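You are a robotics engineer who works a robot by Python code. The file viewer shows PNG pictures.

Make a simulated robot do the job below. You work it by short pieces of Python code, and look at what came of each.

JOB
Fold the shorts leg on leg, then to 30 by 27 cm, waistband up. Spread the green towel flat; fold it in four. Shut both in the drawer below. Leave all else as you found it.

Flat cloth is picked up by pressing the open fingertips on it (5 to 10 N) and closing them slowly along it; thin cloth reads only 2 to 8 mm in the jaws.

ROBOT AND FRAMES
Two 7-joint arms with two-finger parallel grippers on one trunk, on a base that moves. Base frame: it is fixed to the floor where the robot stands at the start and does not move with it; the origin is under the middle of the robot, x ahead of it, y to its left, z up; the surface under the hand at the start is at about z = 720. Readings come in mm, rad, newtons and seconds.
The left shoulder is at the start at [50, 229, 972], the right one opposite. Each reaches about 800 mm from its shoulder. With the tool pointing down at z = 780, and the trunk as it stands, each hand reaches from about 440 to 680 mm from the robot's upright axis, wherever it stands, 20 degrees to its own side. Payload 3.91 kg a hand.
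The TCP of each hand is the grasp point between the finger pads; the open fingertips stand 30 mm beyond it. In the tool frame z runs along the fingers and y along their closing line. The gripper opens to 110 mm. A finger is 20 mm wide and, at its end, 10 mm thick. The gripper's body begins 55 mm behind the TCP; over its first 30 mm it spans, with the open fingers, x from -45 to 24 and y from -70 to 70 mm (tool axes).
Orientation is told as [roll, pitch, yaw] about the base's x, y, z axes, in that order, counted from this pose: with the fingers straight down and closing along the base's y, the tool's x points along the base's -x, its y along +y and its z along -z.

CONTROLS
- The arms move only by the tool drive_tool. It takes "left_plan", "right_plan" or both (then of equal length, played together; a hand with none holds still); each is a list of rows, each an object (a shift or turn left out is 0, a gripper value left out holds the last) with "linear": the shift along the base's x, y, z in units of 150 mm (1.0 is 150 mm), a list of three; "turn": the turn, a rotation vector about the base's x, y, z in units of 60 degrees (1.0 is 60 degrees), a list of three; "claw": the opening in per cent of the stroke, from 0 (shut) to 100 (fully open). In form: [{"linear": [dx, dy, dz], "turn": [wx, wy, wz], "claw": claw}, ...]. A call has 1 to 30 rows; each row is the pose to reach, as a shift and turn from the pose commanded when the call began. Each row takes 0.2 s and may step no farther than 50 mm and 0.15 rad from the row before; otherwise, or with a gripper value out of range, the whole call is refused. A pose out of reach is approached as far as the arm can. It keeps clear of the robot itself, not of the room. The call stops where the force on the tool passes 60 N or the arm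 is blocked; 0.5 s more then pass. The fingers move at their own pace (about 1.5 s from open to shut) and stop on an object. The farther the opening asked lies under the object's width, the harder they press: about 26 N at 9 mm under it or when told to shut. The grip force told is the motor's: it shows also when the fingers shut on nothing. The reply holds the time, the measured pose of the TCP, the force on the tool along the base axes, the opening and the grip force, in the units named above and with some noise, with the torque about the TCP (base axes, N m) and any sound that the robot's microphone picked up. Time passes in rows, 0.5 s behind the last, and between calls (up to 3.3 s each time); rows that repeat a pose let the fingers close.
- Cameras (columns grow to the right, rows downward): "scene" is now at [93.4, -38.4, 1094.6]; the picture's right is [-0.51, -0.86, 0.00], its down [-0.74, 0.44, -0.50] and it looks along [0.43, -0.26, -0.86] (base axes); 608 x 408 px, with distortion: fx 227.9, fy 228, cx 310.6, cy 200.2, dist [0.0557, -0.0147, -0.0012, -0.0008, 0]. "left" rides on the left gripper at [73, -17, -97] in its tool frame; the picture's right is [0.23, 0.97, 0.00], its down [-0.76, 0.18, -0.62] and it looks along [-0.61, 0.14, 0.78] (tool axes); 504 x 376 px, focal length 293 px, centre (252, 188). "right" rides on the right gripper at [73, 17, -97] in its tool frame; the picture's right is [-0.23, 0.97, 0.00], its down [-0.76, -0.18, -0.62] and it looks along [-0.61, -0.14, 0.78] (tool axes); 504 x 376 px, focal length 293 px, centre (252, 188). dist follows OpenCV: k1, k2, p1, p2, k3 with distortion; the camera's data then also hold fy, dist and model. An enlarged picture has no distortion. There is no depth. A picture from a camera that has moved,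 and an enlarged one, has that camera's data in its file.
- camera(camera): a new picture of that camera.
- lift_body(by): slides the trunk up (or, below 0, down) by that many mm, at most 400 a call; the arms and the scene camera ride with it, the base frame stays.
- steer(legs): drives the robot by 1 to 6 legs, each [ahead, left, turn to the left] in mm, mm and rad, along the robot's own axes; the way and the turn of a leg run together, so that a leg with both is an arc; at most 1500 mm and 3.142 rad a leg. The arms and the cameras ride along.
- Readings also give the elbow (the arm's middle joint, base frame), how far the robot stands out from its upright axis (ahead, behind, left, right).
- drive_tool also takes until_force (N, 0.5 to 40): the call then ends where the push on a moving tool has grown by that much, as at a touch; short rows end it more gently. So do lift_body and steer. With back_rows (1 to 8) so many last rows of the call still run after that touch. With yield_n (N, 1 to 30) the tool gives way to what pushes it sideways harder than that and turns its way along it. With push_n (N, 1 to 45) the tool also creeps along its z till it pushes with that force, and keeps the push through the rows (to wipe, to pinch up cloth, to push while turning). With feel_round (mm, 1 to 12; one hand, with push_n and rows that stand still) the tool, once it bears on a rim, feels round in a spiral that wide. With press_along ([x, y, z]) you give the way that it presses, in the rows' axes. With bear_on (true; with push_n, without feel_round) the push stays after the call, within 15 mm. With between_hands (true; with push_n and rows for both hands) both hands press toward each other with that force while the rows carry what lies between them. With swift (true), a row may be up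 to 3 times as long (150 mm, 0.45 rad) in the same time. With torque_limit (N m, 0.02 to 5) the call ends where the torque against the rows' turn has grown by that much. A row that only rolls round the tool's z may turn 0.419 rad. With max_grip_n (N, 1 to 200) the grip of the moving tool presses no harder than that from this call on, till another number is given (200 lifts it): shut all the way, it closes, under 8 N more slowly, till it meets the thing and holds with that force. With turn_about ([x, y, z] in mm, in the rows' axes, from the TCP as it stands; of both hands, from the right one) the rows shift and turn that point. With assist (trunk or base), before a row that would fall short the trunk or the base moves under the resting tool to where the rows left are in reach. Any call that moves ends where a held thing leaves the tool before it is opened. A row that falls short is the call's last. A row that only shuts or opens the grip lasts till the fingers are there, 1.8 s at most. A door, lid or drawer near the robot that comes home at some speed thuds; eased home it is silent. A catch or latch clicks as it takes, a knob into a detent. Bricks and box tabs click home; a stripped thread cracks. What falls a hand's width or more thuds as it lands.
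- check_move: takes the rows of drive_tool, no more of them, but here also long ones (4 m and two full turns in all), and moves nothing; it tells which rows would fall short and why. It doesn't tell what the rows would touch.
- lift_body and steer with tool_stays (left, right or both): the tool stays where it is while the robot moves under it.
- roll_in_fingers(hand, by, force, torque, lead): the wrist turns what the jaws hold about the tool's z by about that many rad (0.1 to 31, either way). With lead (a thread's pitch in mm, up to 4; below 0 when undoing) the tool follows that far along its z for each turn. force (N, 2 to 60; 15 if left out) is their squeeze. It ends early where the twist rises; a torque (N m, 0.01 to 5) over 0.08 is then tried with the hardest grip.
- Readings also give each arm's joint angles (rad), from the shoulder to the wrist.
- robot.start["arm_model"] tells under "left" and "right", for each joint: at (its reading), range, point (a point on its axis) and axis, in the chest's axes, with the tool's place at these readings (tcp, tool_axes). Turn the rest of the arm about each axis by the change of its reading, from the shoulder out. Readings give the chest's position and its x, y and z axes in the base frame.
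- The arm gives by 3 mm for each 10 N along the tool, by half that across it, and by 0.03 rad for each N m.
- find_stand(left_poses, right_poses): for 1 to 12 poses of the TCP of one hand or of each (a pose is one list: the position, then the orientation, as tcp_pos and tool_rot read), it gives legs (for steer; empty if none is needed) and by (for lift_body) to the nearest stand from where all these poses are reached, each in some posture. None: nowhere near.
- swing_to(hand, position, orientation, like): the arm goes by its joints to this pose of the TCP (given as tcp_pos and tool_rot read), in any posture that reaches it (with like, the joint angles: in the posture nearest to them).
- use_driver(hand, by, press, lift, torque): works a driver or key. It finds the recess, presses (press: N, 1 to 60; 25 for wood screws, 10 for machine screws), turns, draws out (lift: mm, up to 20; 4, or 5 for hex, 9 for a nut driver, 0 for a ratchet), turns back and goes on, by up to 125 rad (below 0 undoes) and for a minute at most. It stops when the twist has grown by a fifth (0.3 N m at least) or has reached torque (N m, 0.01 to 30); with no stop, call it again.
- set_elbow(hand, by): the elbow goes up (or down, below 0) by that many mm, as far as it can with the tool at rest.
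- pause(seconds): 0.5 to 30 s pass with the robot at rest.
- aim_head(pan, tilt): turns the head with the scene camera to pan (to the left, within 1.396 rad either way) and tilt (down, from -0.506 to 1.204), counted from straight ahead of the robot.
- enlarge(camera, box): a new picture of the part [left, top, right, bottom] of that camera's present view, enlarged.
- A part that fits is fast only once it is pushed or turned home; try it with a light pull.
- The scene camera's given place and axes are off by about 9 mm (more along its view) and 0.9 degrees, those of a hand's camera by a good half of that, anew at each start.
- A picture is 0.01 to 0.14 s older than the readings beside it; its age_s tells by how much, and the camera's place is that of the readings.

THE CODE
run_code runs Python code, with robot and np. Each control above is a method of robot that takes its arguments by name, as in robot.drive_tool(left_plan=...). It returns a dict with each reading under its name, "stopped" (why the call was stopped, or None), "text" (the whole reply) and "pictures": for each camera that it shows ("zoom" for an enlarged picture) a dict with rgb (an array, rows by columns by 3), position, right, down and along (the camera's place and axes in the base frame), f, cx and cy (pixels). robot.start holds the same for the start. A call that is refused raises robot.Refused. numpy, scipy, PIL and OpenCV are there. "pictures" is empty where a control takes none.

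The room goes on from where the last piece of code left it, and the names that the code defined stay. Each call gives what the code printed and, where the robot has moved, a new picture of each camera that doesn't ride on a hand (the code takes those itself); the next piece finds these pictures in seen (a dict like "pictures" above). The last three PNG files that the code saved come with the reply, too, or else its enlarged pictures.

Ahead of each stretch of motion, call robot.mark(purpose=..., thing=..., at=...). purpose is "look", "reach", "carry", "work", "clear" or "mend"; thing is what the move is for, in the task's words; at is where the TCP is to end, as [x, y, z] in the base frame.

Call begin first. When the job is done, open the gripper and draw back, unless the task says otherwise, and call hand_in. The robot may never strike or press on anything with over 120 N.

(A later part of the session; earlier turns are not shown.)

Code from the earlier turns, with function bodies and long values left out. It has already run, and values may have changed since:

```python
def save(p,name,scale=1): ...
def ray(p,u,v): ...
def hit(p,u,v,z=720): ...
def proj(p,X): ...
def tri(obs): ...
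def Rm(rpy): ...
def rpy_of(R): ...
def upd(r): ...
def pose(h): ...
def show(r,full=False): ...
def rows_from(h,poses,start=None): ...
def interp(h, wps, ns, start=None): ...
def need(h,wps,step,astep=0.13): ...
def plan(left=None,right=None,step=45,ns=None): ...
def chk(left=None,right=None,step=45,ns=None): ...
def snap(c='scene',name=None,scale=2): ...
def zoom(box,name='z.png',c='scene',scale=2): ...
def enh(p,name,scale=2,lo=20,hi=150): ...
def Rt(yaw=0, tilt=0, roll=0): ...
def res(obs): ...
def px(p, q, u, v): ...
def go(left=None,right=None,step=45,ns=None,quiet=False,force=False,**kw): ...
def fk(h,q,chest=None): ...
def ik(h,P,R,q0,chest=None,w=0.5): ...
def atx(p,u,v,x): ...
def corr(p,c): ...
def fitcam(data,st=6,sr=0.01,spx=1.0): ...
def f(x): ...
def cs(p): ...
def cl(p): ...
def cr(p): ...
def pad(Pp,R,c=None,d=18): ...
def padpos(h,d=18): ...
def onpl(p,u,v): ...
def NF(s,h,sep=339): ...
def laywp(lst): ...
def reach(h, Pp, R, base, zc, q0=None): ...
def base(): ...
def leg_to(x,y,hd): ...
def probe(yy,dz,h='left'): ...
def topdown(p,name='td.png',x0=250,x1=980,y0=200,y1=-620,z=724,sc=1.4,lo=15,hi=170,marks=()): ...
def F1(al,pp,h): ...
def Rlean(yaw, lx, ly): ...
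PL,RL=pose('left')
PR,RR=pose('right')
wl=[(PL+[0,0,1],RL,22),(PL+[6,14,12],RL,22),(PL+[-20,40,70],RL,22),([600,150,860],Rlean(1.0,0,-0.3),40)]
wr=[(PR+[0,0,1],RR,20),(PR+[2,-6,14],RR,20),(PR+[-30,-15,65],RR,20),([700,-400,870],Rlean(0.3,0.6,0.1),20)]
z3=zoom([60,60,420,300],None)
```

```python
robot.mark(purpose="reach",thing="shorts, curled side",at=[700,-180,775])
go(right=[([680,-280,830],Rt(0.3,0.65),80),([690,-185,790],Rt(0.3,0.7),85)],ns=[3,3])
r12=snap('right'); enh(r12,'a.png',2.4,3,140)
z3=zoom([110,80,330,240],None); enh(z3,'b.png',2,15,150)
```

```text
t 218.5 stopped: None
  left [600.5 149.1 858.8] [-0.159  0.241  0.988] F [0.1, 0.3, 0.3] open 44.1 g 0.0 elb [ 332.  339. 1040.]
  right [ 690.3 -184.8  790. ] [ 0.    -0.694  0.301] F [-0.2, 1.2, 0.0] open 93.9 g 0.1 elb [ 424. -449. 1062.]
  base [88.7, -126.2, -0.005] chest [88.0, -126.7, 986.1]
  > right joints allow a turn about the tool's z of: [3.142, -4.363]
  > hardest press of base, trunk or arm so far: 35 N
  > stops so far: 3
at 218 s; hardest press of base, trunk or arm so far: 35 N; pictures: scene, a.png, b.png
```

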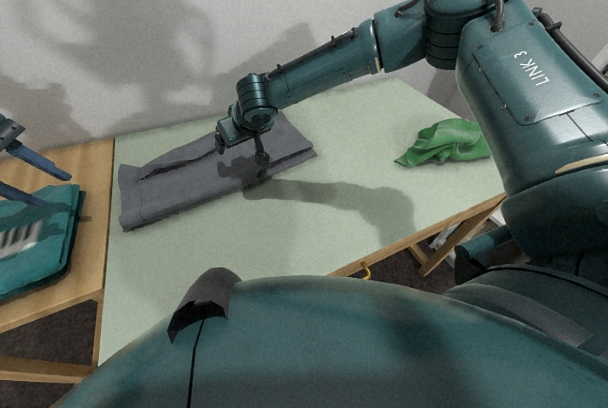

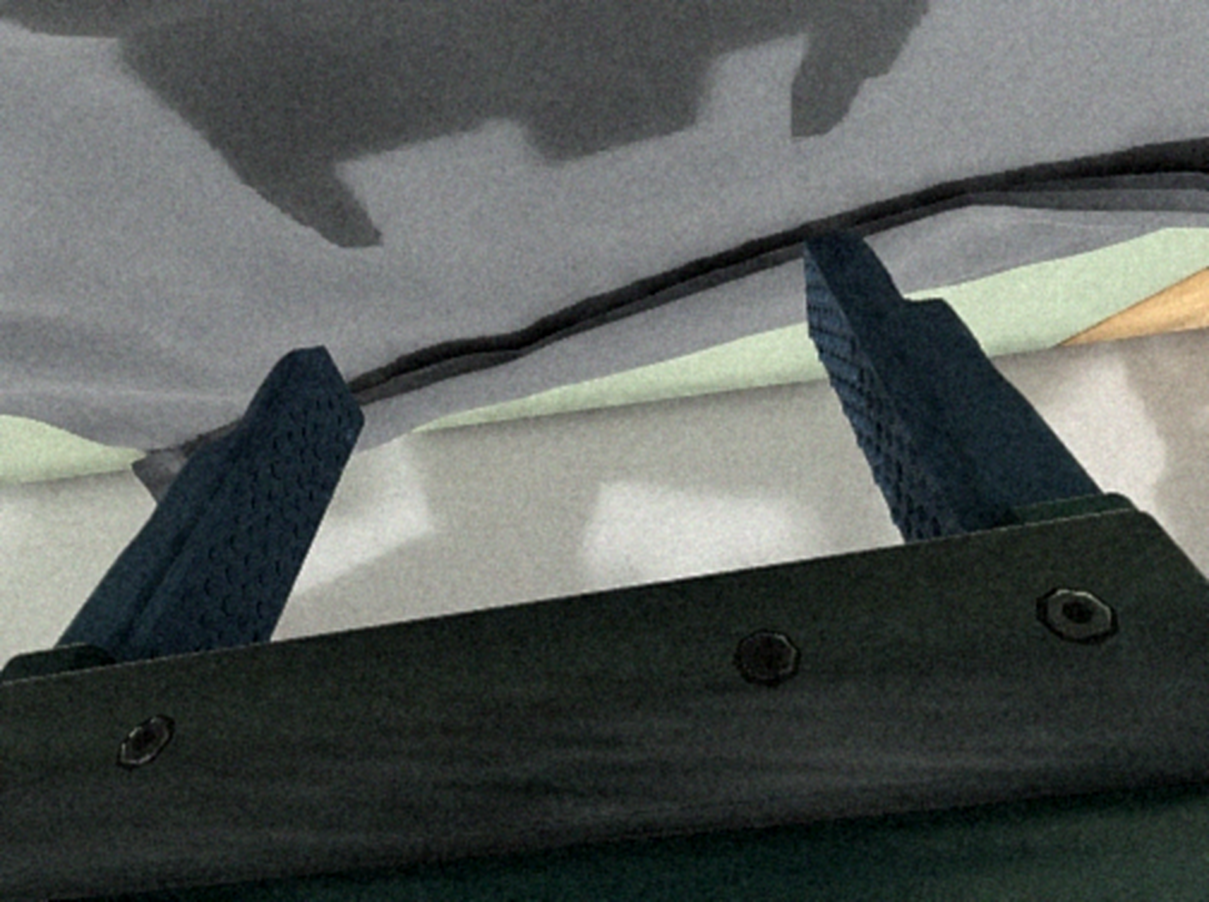

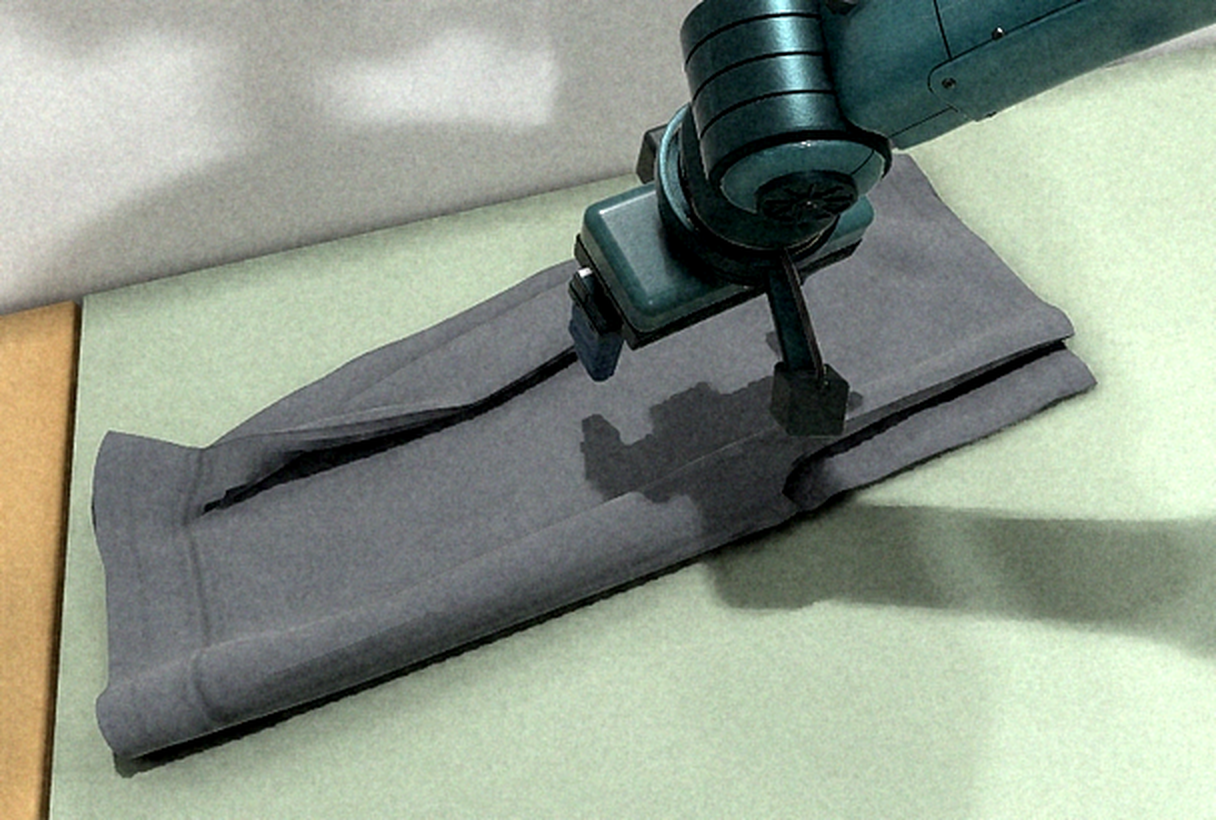

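```python
print(res([(cr(r12),965/2.4,204/2.4),(cs(z3),462/2,404/2)]))
print('shadow',res([(cr(r12),812/2.4,135/2.4),(cs(z3),595/2,416/2)]))
for z in (730,736,742): print(z,[hit(cr(r12),u/2.4,v/2.4,z).round() for u,v in [(965,200),(800,255),(520,352),(370,400)]])
print([hit(cs(z3),u/2,v/2,742).round() for u,v in [(340,400),(440,345),(540,305)]])
```

```text
(array([751.5, -48.4, 718.6]), [array([ 0.5, -1.3]), array([-0.1, -0.9])])
shadow (array([ 717.3, -111.9,  717.1]), [array([ 0.4, -2. ]), array([-0.2, -1. ])])
730 [array([731., -66., 730.]), array([ 755., -102.,  730.]), array([ 812., -182.,  730.]), array([ 848., -240.,  730.])]
736 [array([721., -75., 736.]), array([ 743., -108.,  736.]), array([ 796., -183.,  736.]), array([ 830., -237.,  736.])]
742 [array([710., -84., 742.]), array([ 731., -115.,  742.]), array([ 780., -184.,  742.]), array([ 811., -234.,  742.])]
[array([744.,   2., 742.]), array([772., -48., 742.]), array([ 787., -101.,  742.])]
at 218 s; hardest press of base, trunk or arm so far: 35 N; pictures: none, as the robot has not moved
```

```python
nrm=np.array([0.93,0.37,0]); Rs=Rlean(1.95,*(np.tan(0.8)*nrm[:2])); op=55
print(Rs.round(2))
def scoop(tip,R=Rs,c=50):
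    # tip: lowest outer edge of the lower finger
    sgn=1 if R[2,1]<0 else -1
    return (np.array(tip,float)-R@[0,sgn*(op/2+9),29],R,c)
T0=np.array([705,-135,0.])
chk(right=[scoop(T0+[0,0,745]),scoop(T0+[0,0,726]),scoop(T0+nrm*60+[0,0,728]),scoop(T0+nrm*115+[0,0,745])])
```

```text
[[ 0.37 -0.65  0.67]
 [-0.93 -0.26  0.27]
 [ 0.   -0.72 -0.7 ]]
every row is in reach
at 218 s; hardest press of base, trunk or arm so far: 35 N; pictures: scene
```

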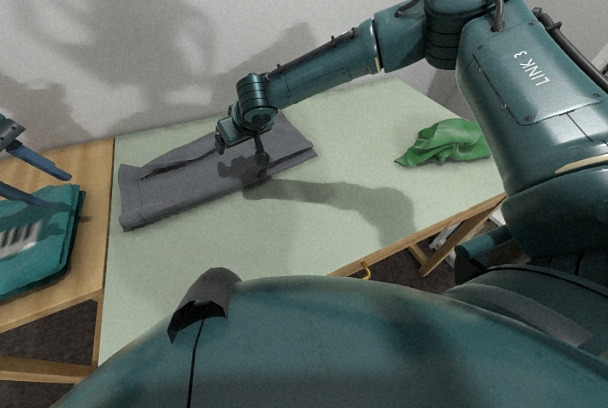

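```python
go(right=[scoop(T0+[0,0,752])])
go(right=[scoop(T0+[0,0,715])],ns=[8],until_force=1.5)
P,R=pose('right'); tipz=(P+R@[0,op/2+9,29]); print(tipz)
r12=snap('right'); enh(r12,'a.png',2.4,3,140)
z3=zoom([110,80,330,240],None); enh(z3,'b.png',2,15,150)
```

```text
t 221.6 stopped: None
  left [600.5 149.3 859.2] [-0.161  0.241  0.988] F [0.0, 0.3, 0.2] open 44.1 g 0.1 elb [ 332.  339. 1040.]
  right [ 709.  -133.7  798.2] [-0.798 -0.002  1.953] F [0.1, 1.6, -0.1] open 54.9 g 0.1 elb [ 434. -411. 1060.]
  base [88.7, -126.2, -0.005] chest [88.1, -126.8, 985.2]
  > right joints allow a turn about the tool's z of: [4.538, -2.967]
  > hardest press of base, trunk or arm so far: 35 N
  > stops so far: 3
t 223.7 stopped: stopped in row 8 (right hand): the force on the tool changed by as much as was asked; the commanded pose now lies on the row's line, as far along as the tool got
  left [600.3 149.3 859. ] [-0.159  0.241  0.988] F [0.0, 0.2, 0.3] open 44.1 g 0.1 elb [ 332.  339. 1040.]
  right [ 709.7 -133.3  770.7] [-0.798 -0.002  1.953] F [0.0, 1.0, 1.1] open 54.6 g 0.2 elb [ 438. -409. 1041.]
  base [88.7, -126.2, -0.005] chest [88.0, -126.9, 985.1]
  > right joints allow a turn about the tool's z of: [4.712, -3.142]
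  > hardest press of base, trunk or arm so far: 35 N
  > stops so far: 3
  > stopped in row 8 (right hand): the force on the tool changed by as much as was asked; the commanded pose now lies on the row's line, as far along as the tool got
[ 705.2866862  -134.97405003  724.32144657]
at 224 s; hardest press of base, trunk or arm so far: 35 N; pictures: scene, a.png, b.png
```

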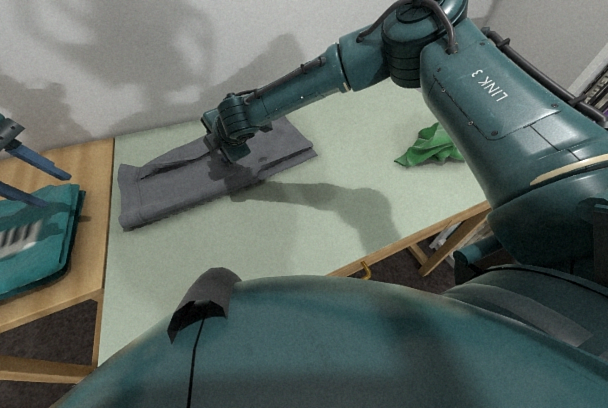

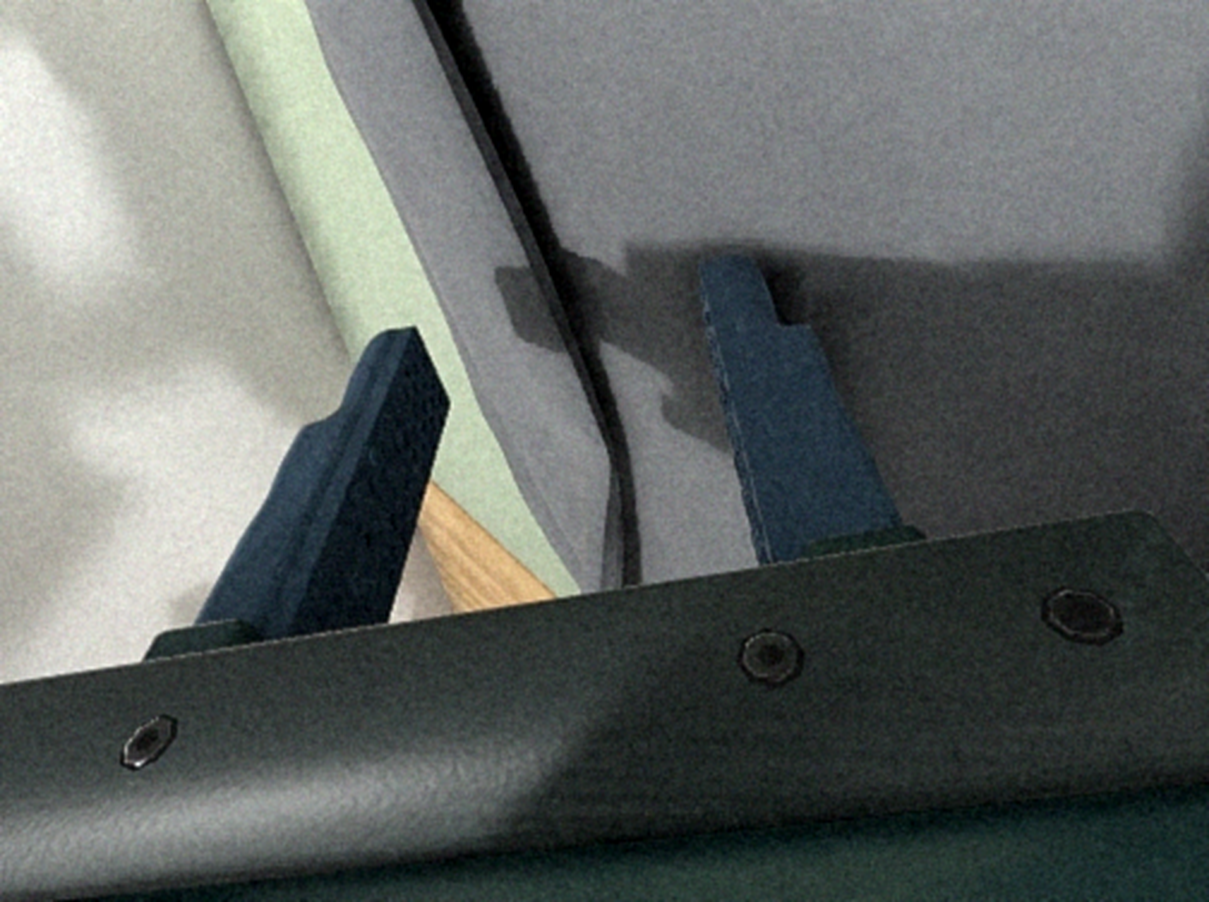

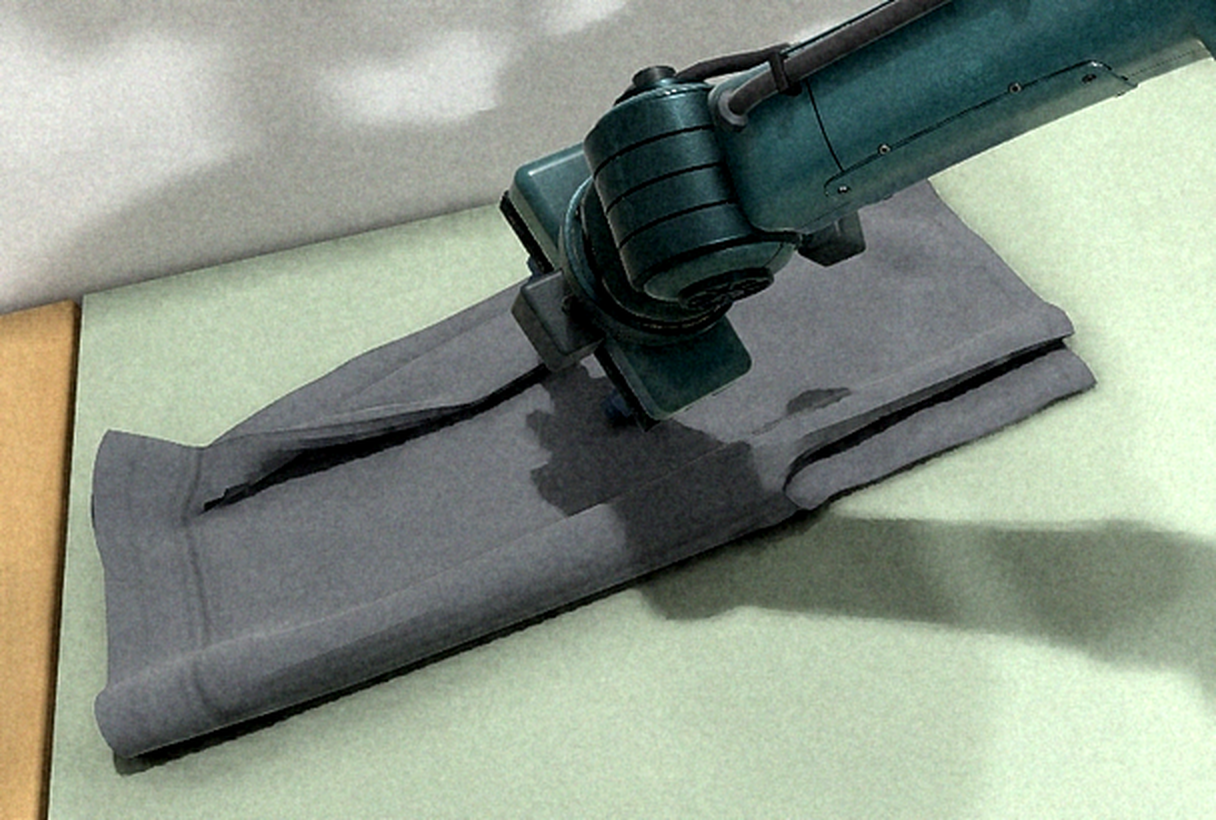

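```python
robot.mark(purpose="work",thing="shorts, curled side",at=[818,-90,795])
T0=np.array([705.3,-135,0.])
go(right=[scoop(T0+nrm*8+[0,0,726.0]),scoop(T0+nrm*62+[0,0,726.0])],ns=[1,5])
r12=snap('right'); enh(r12,'a.png',2.4,3,140)
z3=zoom([110,80,330,240],None); enh(z3,'b.png',2,15,150)
```

```text
t 226.0 stopped: None
  left [600.4 149.3 859.2] [-0.159  0.241  0.988] F [0.0, 0.2, 0.3] open 44.1 g 0.0 elb [ 332.  339. 1040.]
  right [ 767.3 -109.9  771.3] [-0.803  0.005  1.944] F [-1.0, 0.7, 1.3] open 54.9 g 0.1 elb [ 446. -358. 1018.]
  base [88.7, -126.2, -0.005] chest [88.0, -126.8, 984.9]
  > right joints allow a turn about the tool's z of: [4.538, -2.443]
  > hardest press of base, trunk or arm so far: 35 N
  > stops so far: 3
at 226 s; hardest press of base, trunk or arm so far: 35 N; pictures: scene, a.png, b.png
```

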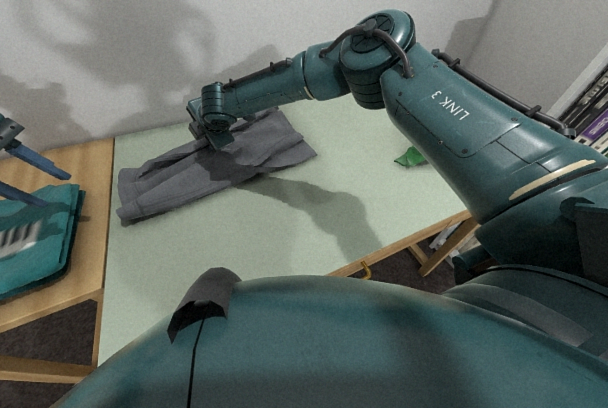

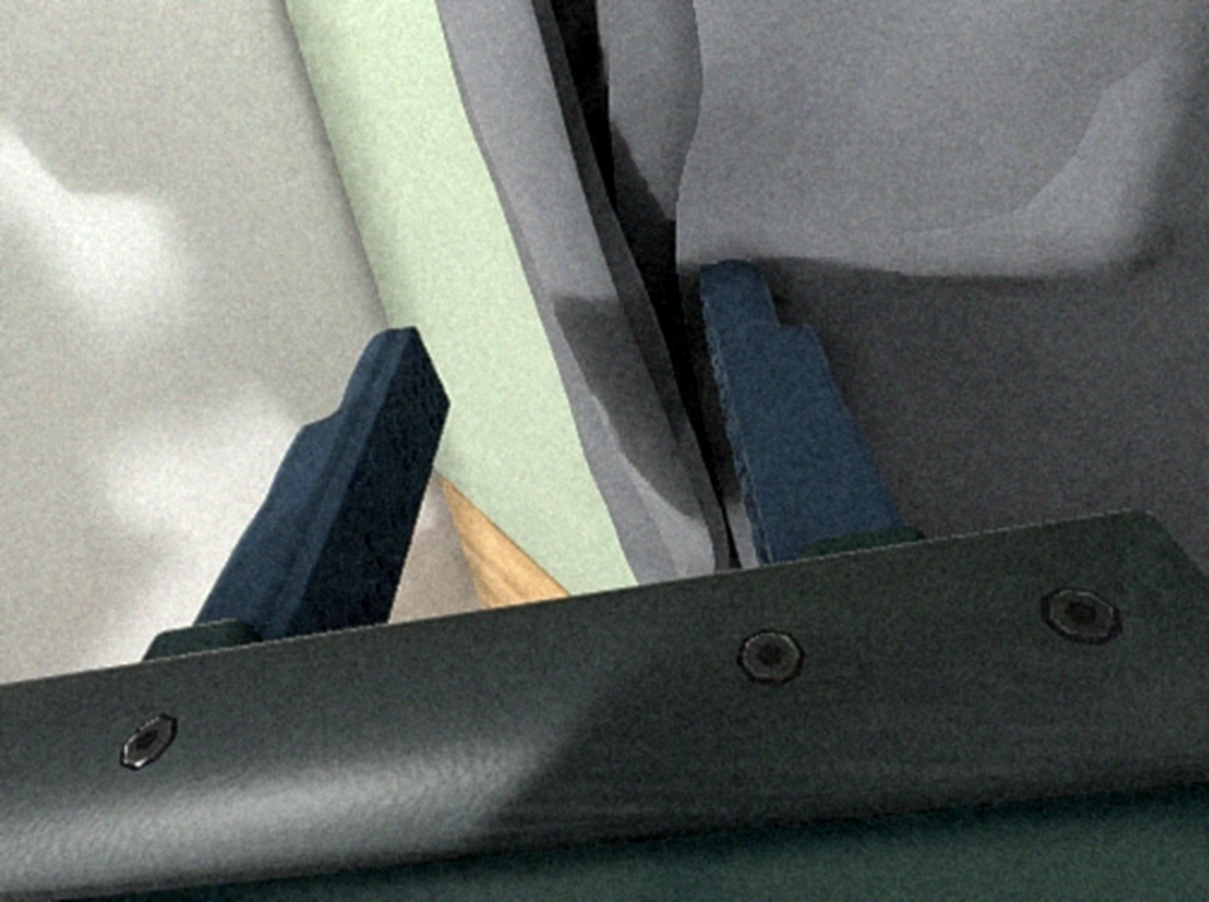

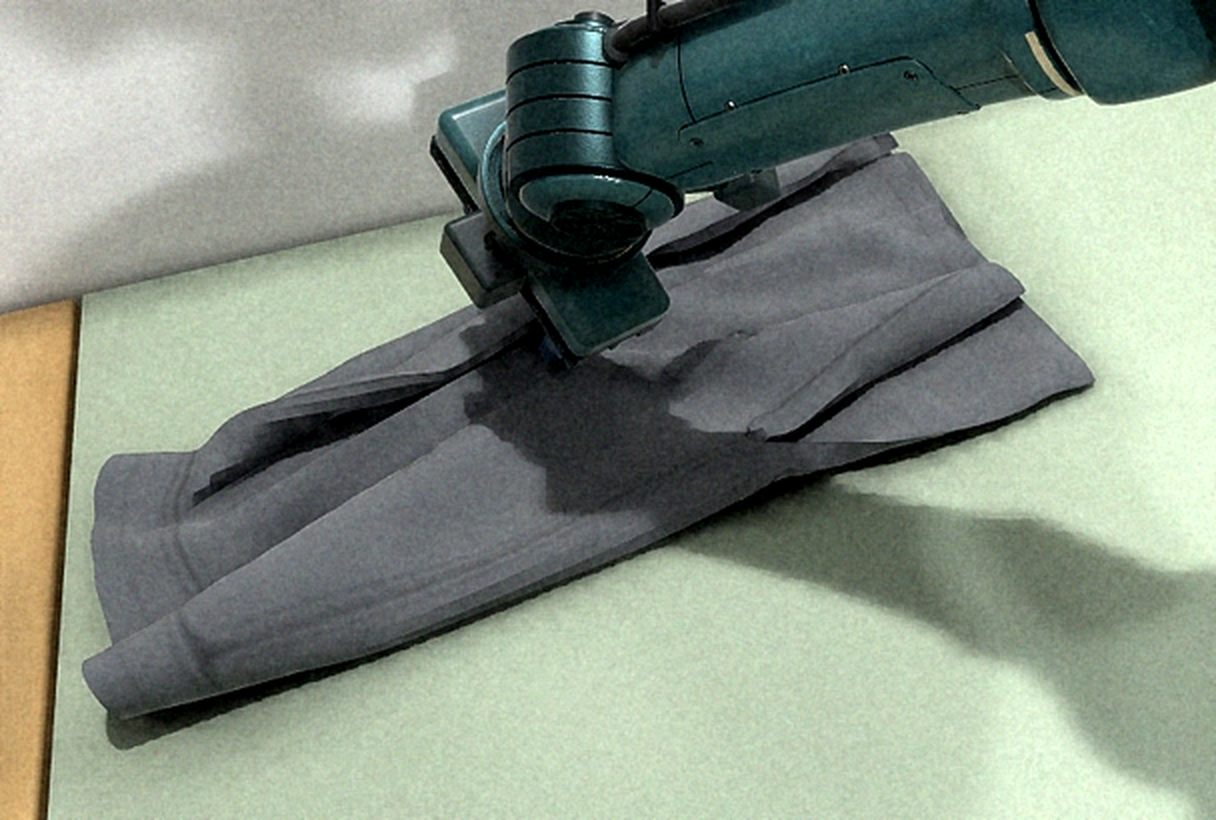

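```python
robot.mark(purpose="mend",thing="shorts, top leg",at=[700,-137,772])
go(right=[scoop(T0+nrm*(-8)+[0,0,725.5])],ns=[7])
r12=snap('right'); enh(r12,'a.png',2.4,3,140)
z3=zoom([110,80,330,240],None); enh(z3,'b.png',2,15,150)
```

```text
t 227.8 stopped: None
  left [600.4 149.3 858.9] [-0.159  0.241  0.988] F [-0.1, 0.3, 0.4] open 44.1 g 0.0 elb [ 332.  339. 1040.]
  right [ 702.3 -135.9  772.3] [-0.801 -0.002  1.953] F [0.3, 1.3, -0.1] open 54.9 g 0.1 elb [ 436. -413. 1046.]
  base [88.7, -126.2, -0.005] chest [88.1, -126.8, 984.7]
  > right joints allow a turn about the tool's z of: [4.712, -3.142]
  > hardest press of base, trunk or arm so far: 35 N
  > stops so far: 3
at 228 s; hardest press of base, trunk or arm so far: 35 N; pictures: scene, a.png, b.png
```

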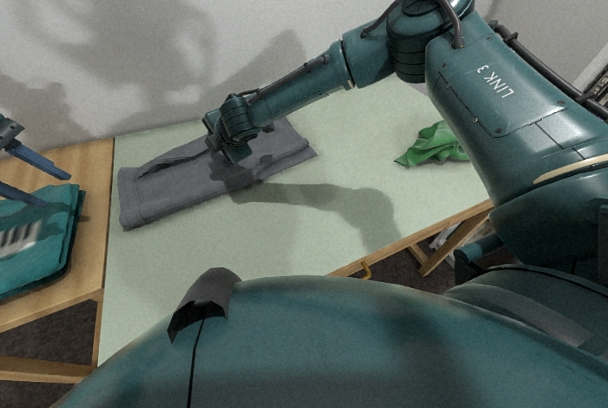

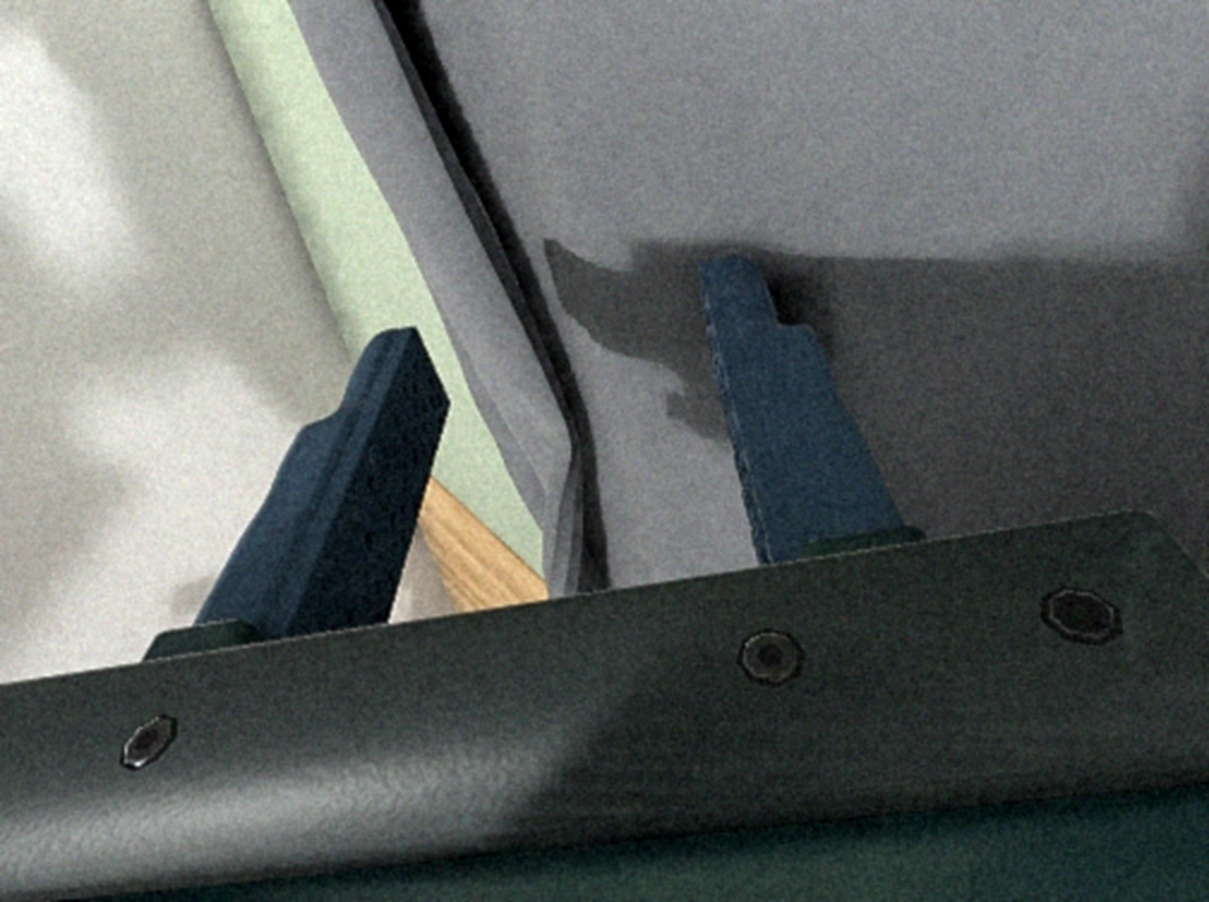

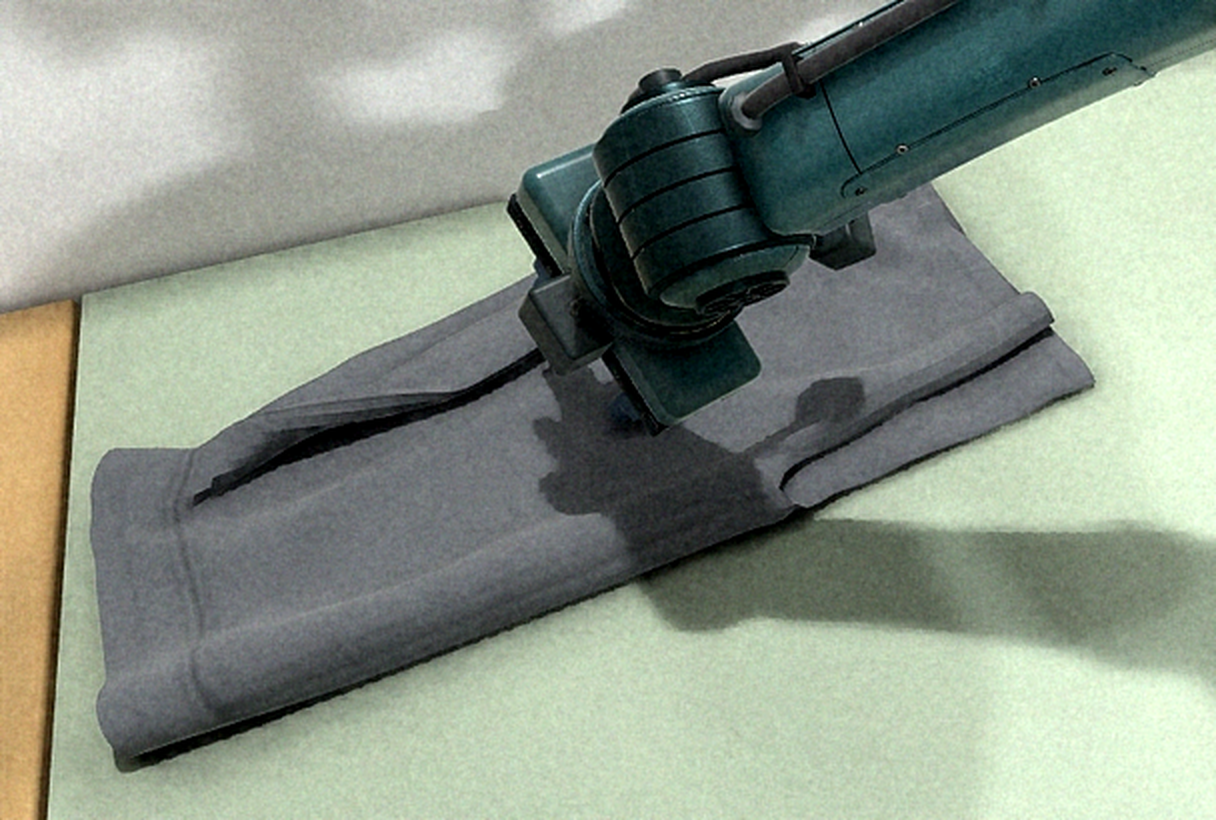

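```python
r12a=r12
robot.mark(purpose="work",thing="shorts, curled side",at=[705,-45,780])
go(right=[scoop([697,-130,738]),scoop([700,-45,736])],ns=[1,3])
r13=snap('right'); enh(r13,'a.png',2.4,3,140)
z3=zoom([110,80,330,240],None); enh(z3,'b.png',2,15,150)
```

```text
t 229.2 stopped: None
  left [600.2 149.1 859.7] [-0.161  0.241  0.988] F [-0.1, 0.3, 0.4] open 44.1 g 0.0 elb [ 332.  339. 1041.]
  right [704.1 -43.6 782.4] [-0.801  0.     1.953] F [-0.1, 1.5, -0.1] open 54.9 g 0.2 elb [ 443. -333. 1038.]
  base [88.7, -126.2, -0.005] chest [87.9, -126.9, 986.5]
  > right joints allow a turn about the tool's z of: [4.363, -2.967]
  > hardest press of base, trunk or arm so far: 35 N
  > stops so far: 3
at 229 s; hardest press of base, trunk or arm so far: 35 N; pictures: scene, a.png, b.png
```

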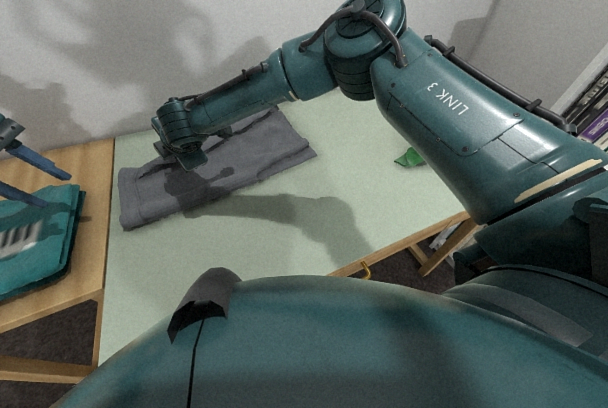

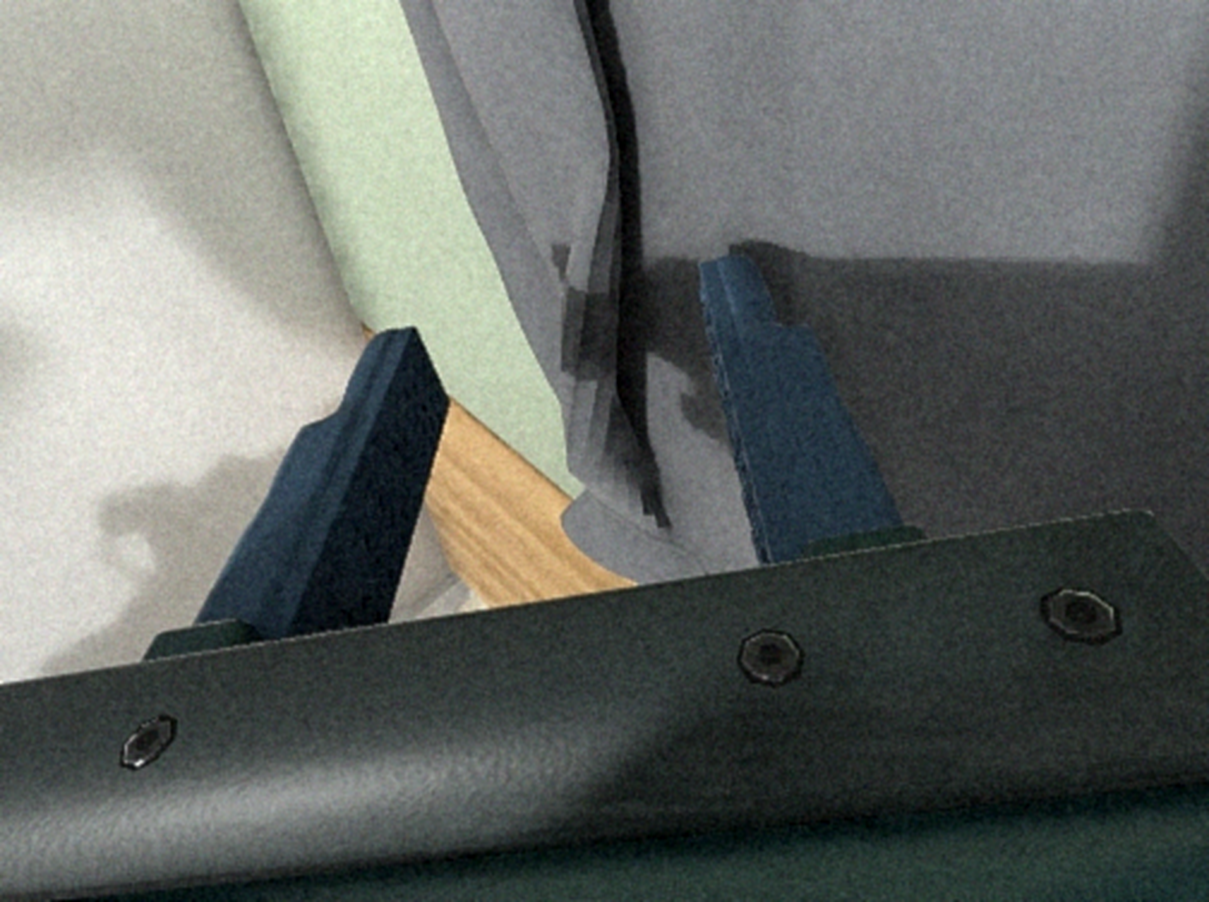

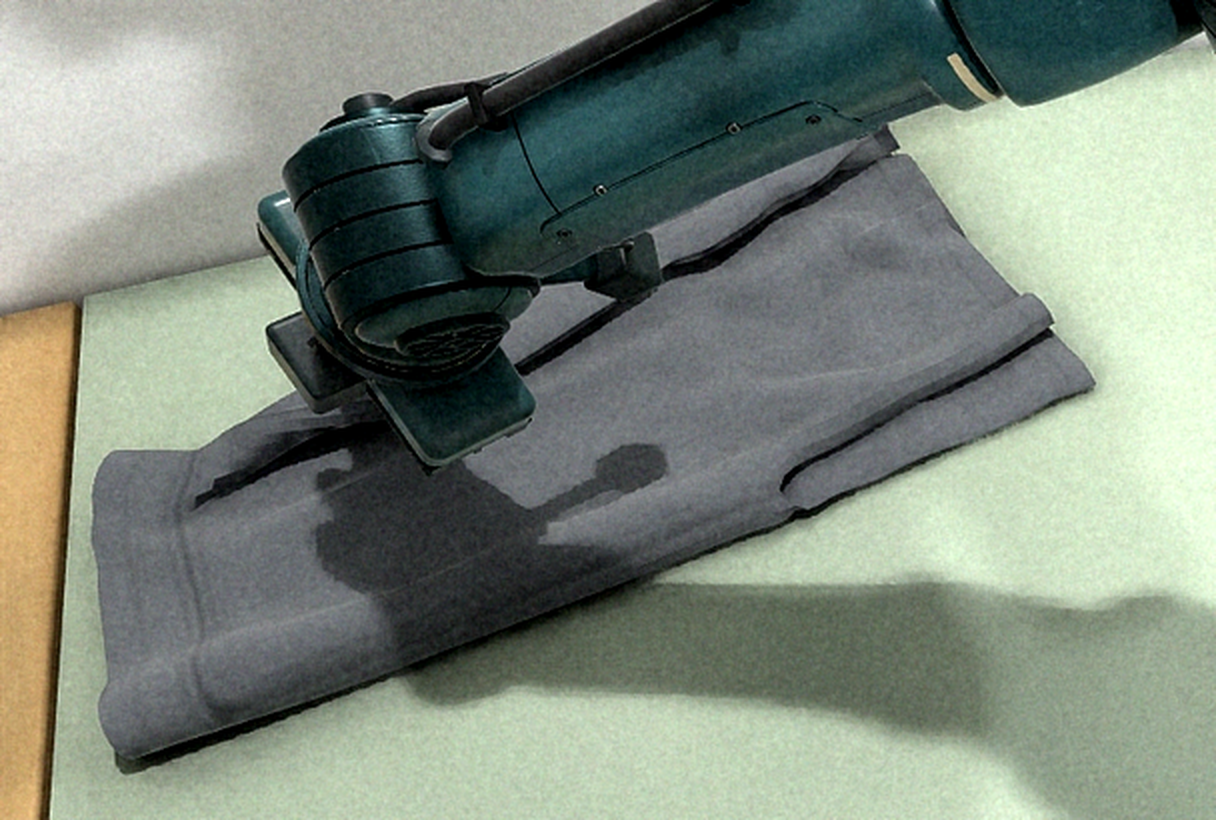

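```python
print('kink',res([(cr(r12a),572/2.4,450/2.4),(cr(r13),611/2.4,150/2.4)]))
print('shadow tip',res([(cr(r13),668/2.4,526/2.4),(cs(z3),196/2,506/2)]))
for z in (735,742,750): print(z,[hit(cr(r13),u/2.4,v/2.4,z).round() for u,v in [(611,150),(590,270),(575,380),(570,465)]])
print([hit(cs(z3),u/2,v/2,z).round() for u,v,z in [(265,408,735),(265,408,745),(265,408,755)]])
print('gap base',[hit(cr(r13),u/2.4,v/2.4,727).round() for u,v in [(622,150),(618,270),(616,380)]])
```

```text
kink (array([738.1, -58.9, 736.7]), [array([-0.7, -0.1]), array([1.1, 0.2])])
shadow tip (array([715.1,  76.1, 723.3]), [array([ 0.1, -0. ]), array([-0. , -0.1])])
735 [array([740., -57., 735.]), array([745., -24., 735.]), array([750.,  19., 735.]), array([752.,  66., 735.])]
742 [array([734., -63., 742.]), array([738., -33., 742.]), array([743.,   8., 742.]), array([745.,  51., 742.])]
750 [array([727., -70., 750.]), array([731., -42., 750.]), array([735.,  -5., 750.]), array([736.,  34., 750.])]
[array([763.,  40., 735.]), array([749.,  35., 745.]), array([734.,  31., 755.])]
gap base [array([745., -52., 727.]), array([743., -21., 727.]), array([741.,  18., 727.])]
at 229 s; hardest press of base, trunk or arm so far: 35 N; pictures: none, as the robot has not moved
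```

```python
wr=[scoop([720,-15,731.5]),scoop([750,-12,731.5]),scoop([775,-15,742]),scoop([793,-65,744]),scoop([822,-150,744])]
chk(right=wr+[scoop([845,-235,744])],ns=[2,2,2,3,4,4])
go(right=wr,ns=[2,2,2,3,4])
r13=snap('right'); enh(r13,'a.png',2.4,3,140)
z3=zoom([110,80,330,240],None); enh(z3,'b.png',2,15,150)
```

```text
every row is in reach
t 232.2 stopped: None
  left [600.1 149.3 859.1] [-0.159  0.241  0.988] F [0.0, 0.3, 0.3] open 44.1 g 0.1 elb [ 332.  340. 1040.]
  right [ 827.1 -148.7  790. ] [-0.799  0.002  1.944] F [0.1, 1.6, -0.2] open 54.9 g 0.1 elb [ 448. -351.  980.]
  base [88.7, -126.2, -0.005] chest [88.0, -126.6, 986.2]
  > right joints allow a turn about the tool's z of: [4.189, -1.745]
  > hardest press of base, trunk or arm so far: 35 N
  > stops so far: 3
at 232 s; hardest press of base, trunk or arm so far: 35 N; pictures: scene, a.png, b.png
```

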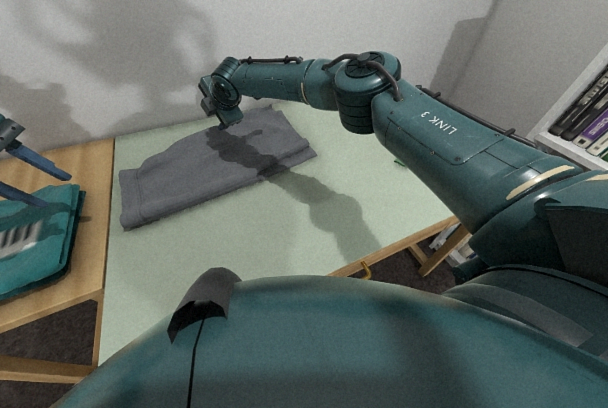

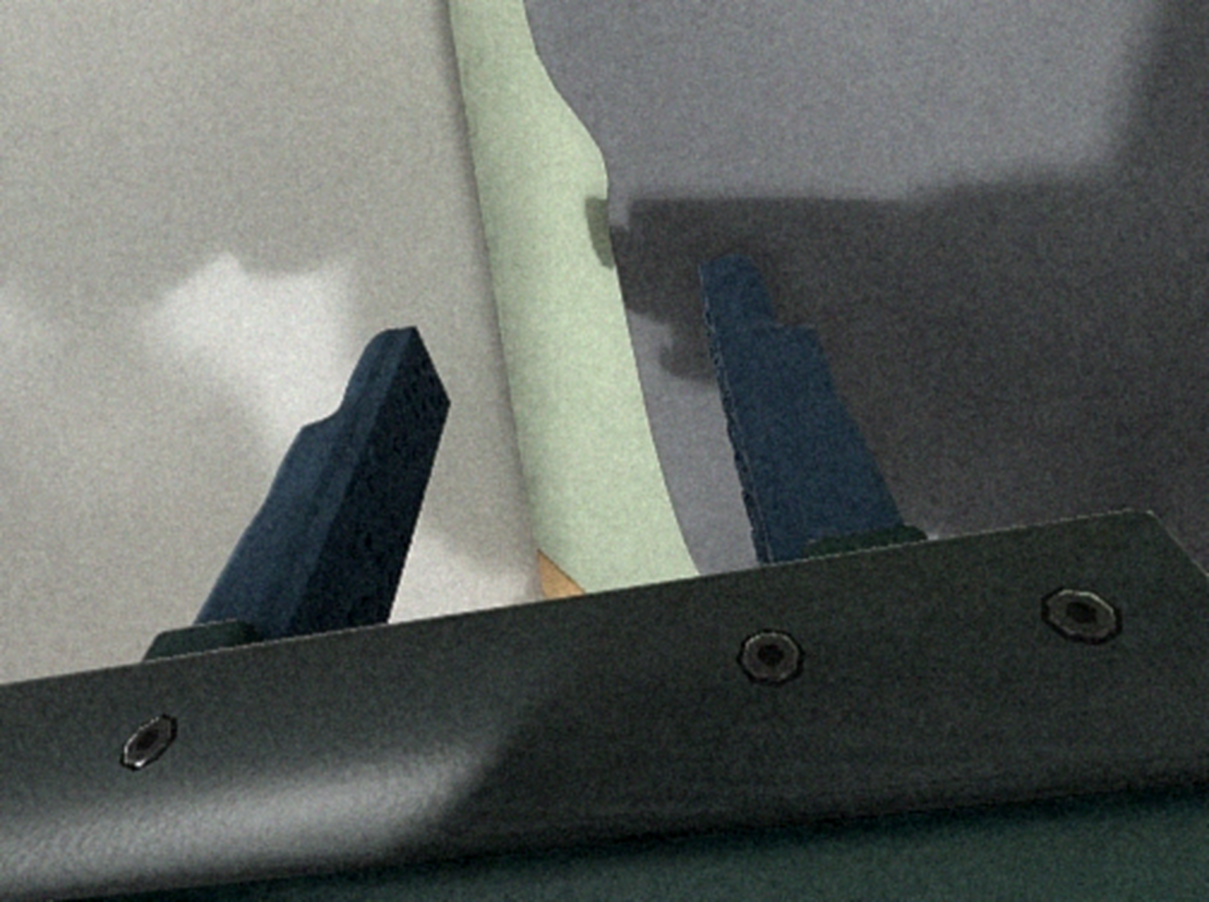

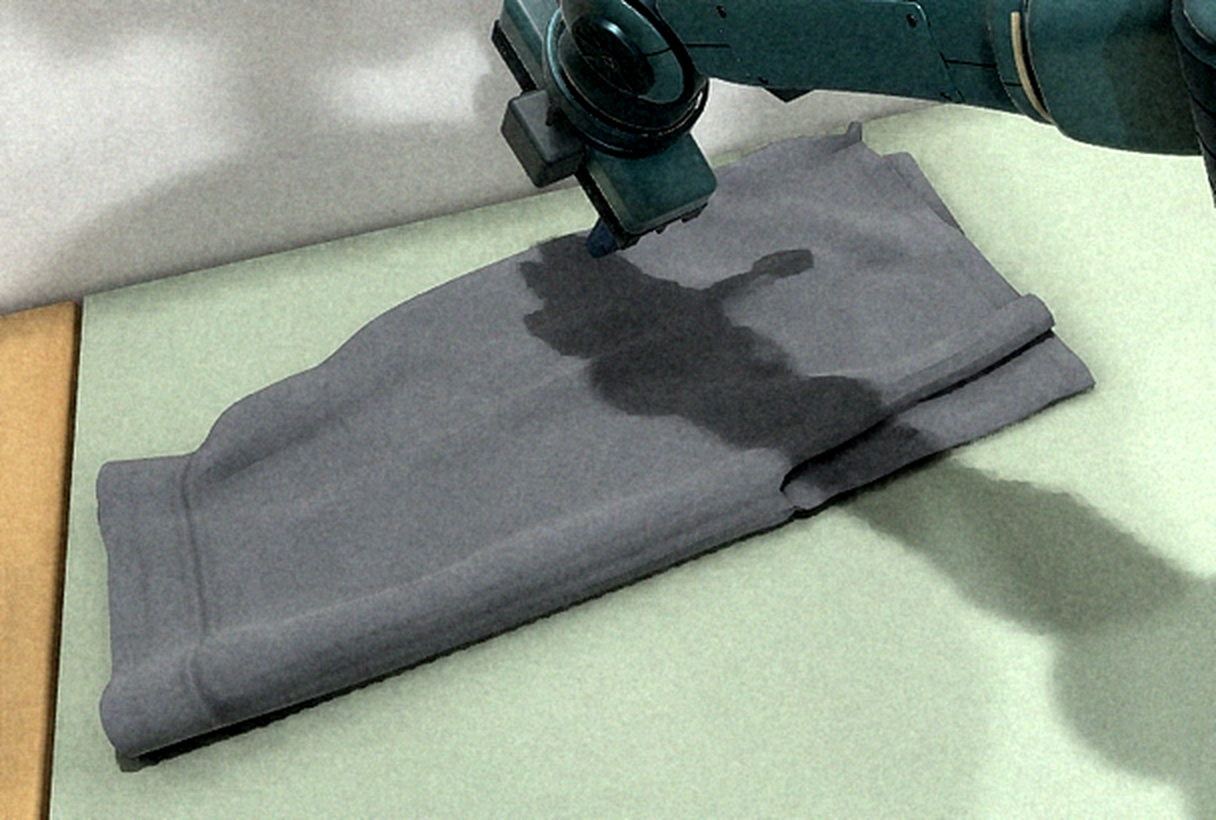

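```python
robot.mark(purpose="clear",thing="shorts",at=[680,-400,860])
go(right=[([780,-220,840],Rlean(1.7,0.7,0.3),30),([680,-410,860],Rlean(1.35,0.25,0.2),0)],ns=[3,6])
r13=snap('right'); enh(r13,'a.png',2.4,3,160)
z3=zoom([100,80,340,240],None); enh(z3,'b.png',2,15,150);topdown(cs(z3),'c.png',x0=450,y1=-500,z=726)
```

```text
t 234.4 stopped: None
  left [600.2 149.4 859. ] [-0.159  0.243  0.988] F [-0.1, 0.2, 0.4] open 44.1 g 0.0 elb [ 332.  340. 1040.]
  right [ 679.2 -410.1  860. ] [-0.202 -0.241  1.374] F [0.3, 0.5, -0.3] open 0.0 g 20.2 elb [ 357. -565. 1053.]
  base [88.7, -126.2, -0.005] chest [88.0, -126.7, 985.5]
  > right joints allow a turn about the tool's z of: [4.014, -2.094]
  > hardest press of base, trunk or arm so far: 35 N
  > stops so far: 3
at 234 s; hardest press of base, trunk or arm so far: 35 N; pictures: scene, a.png, b.png, c.png
```

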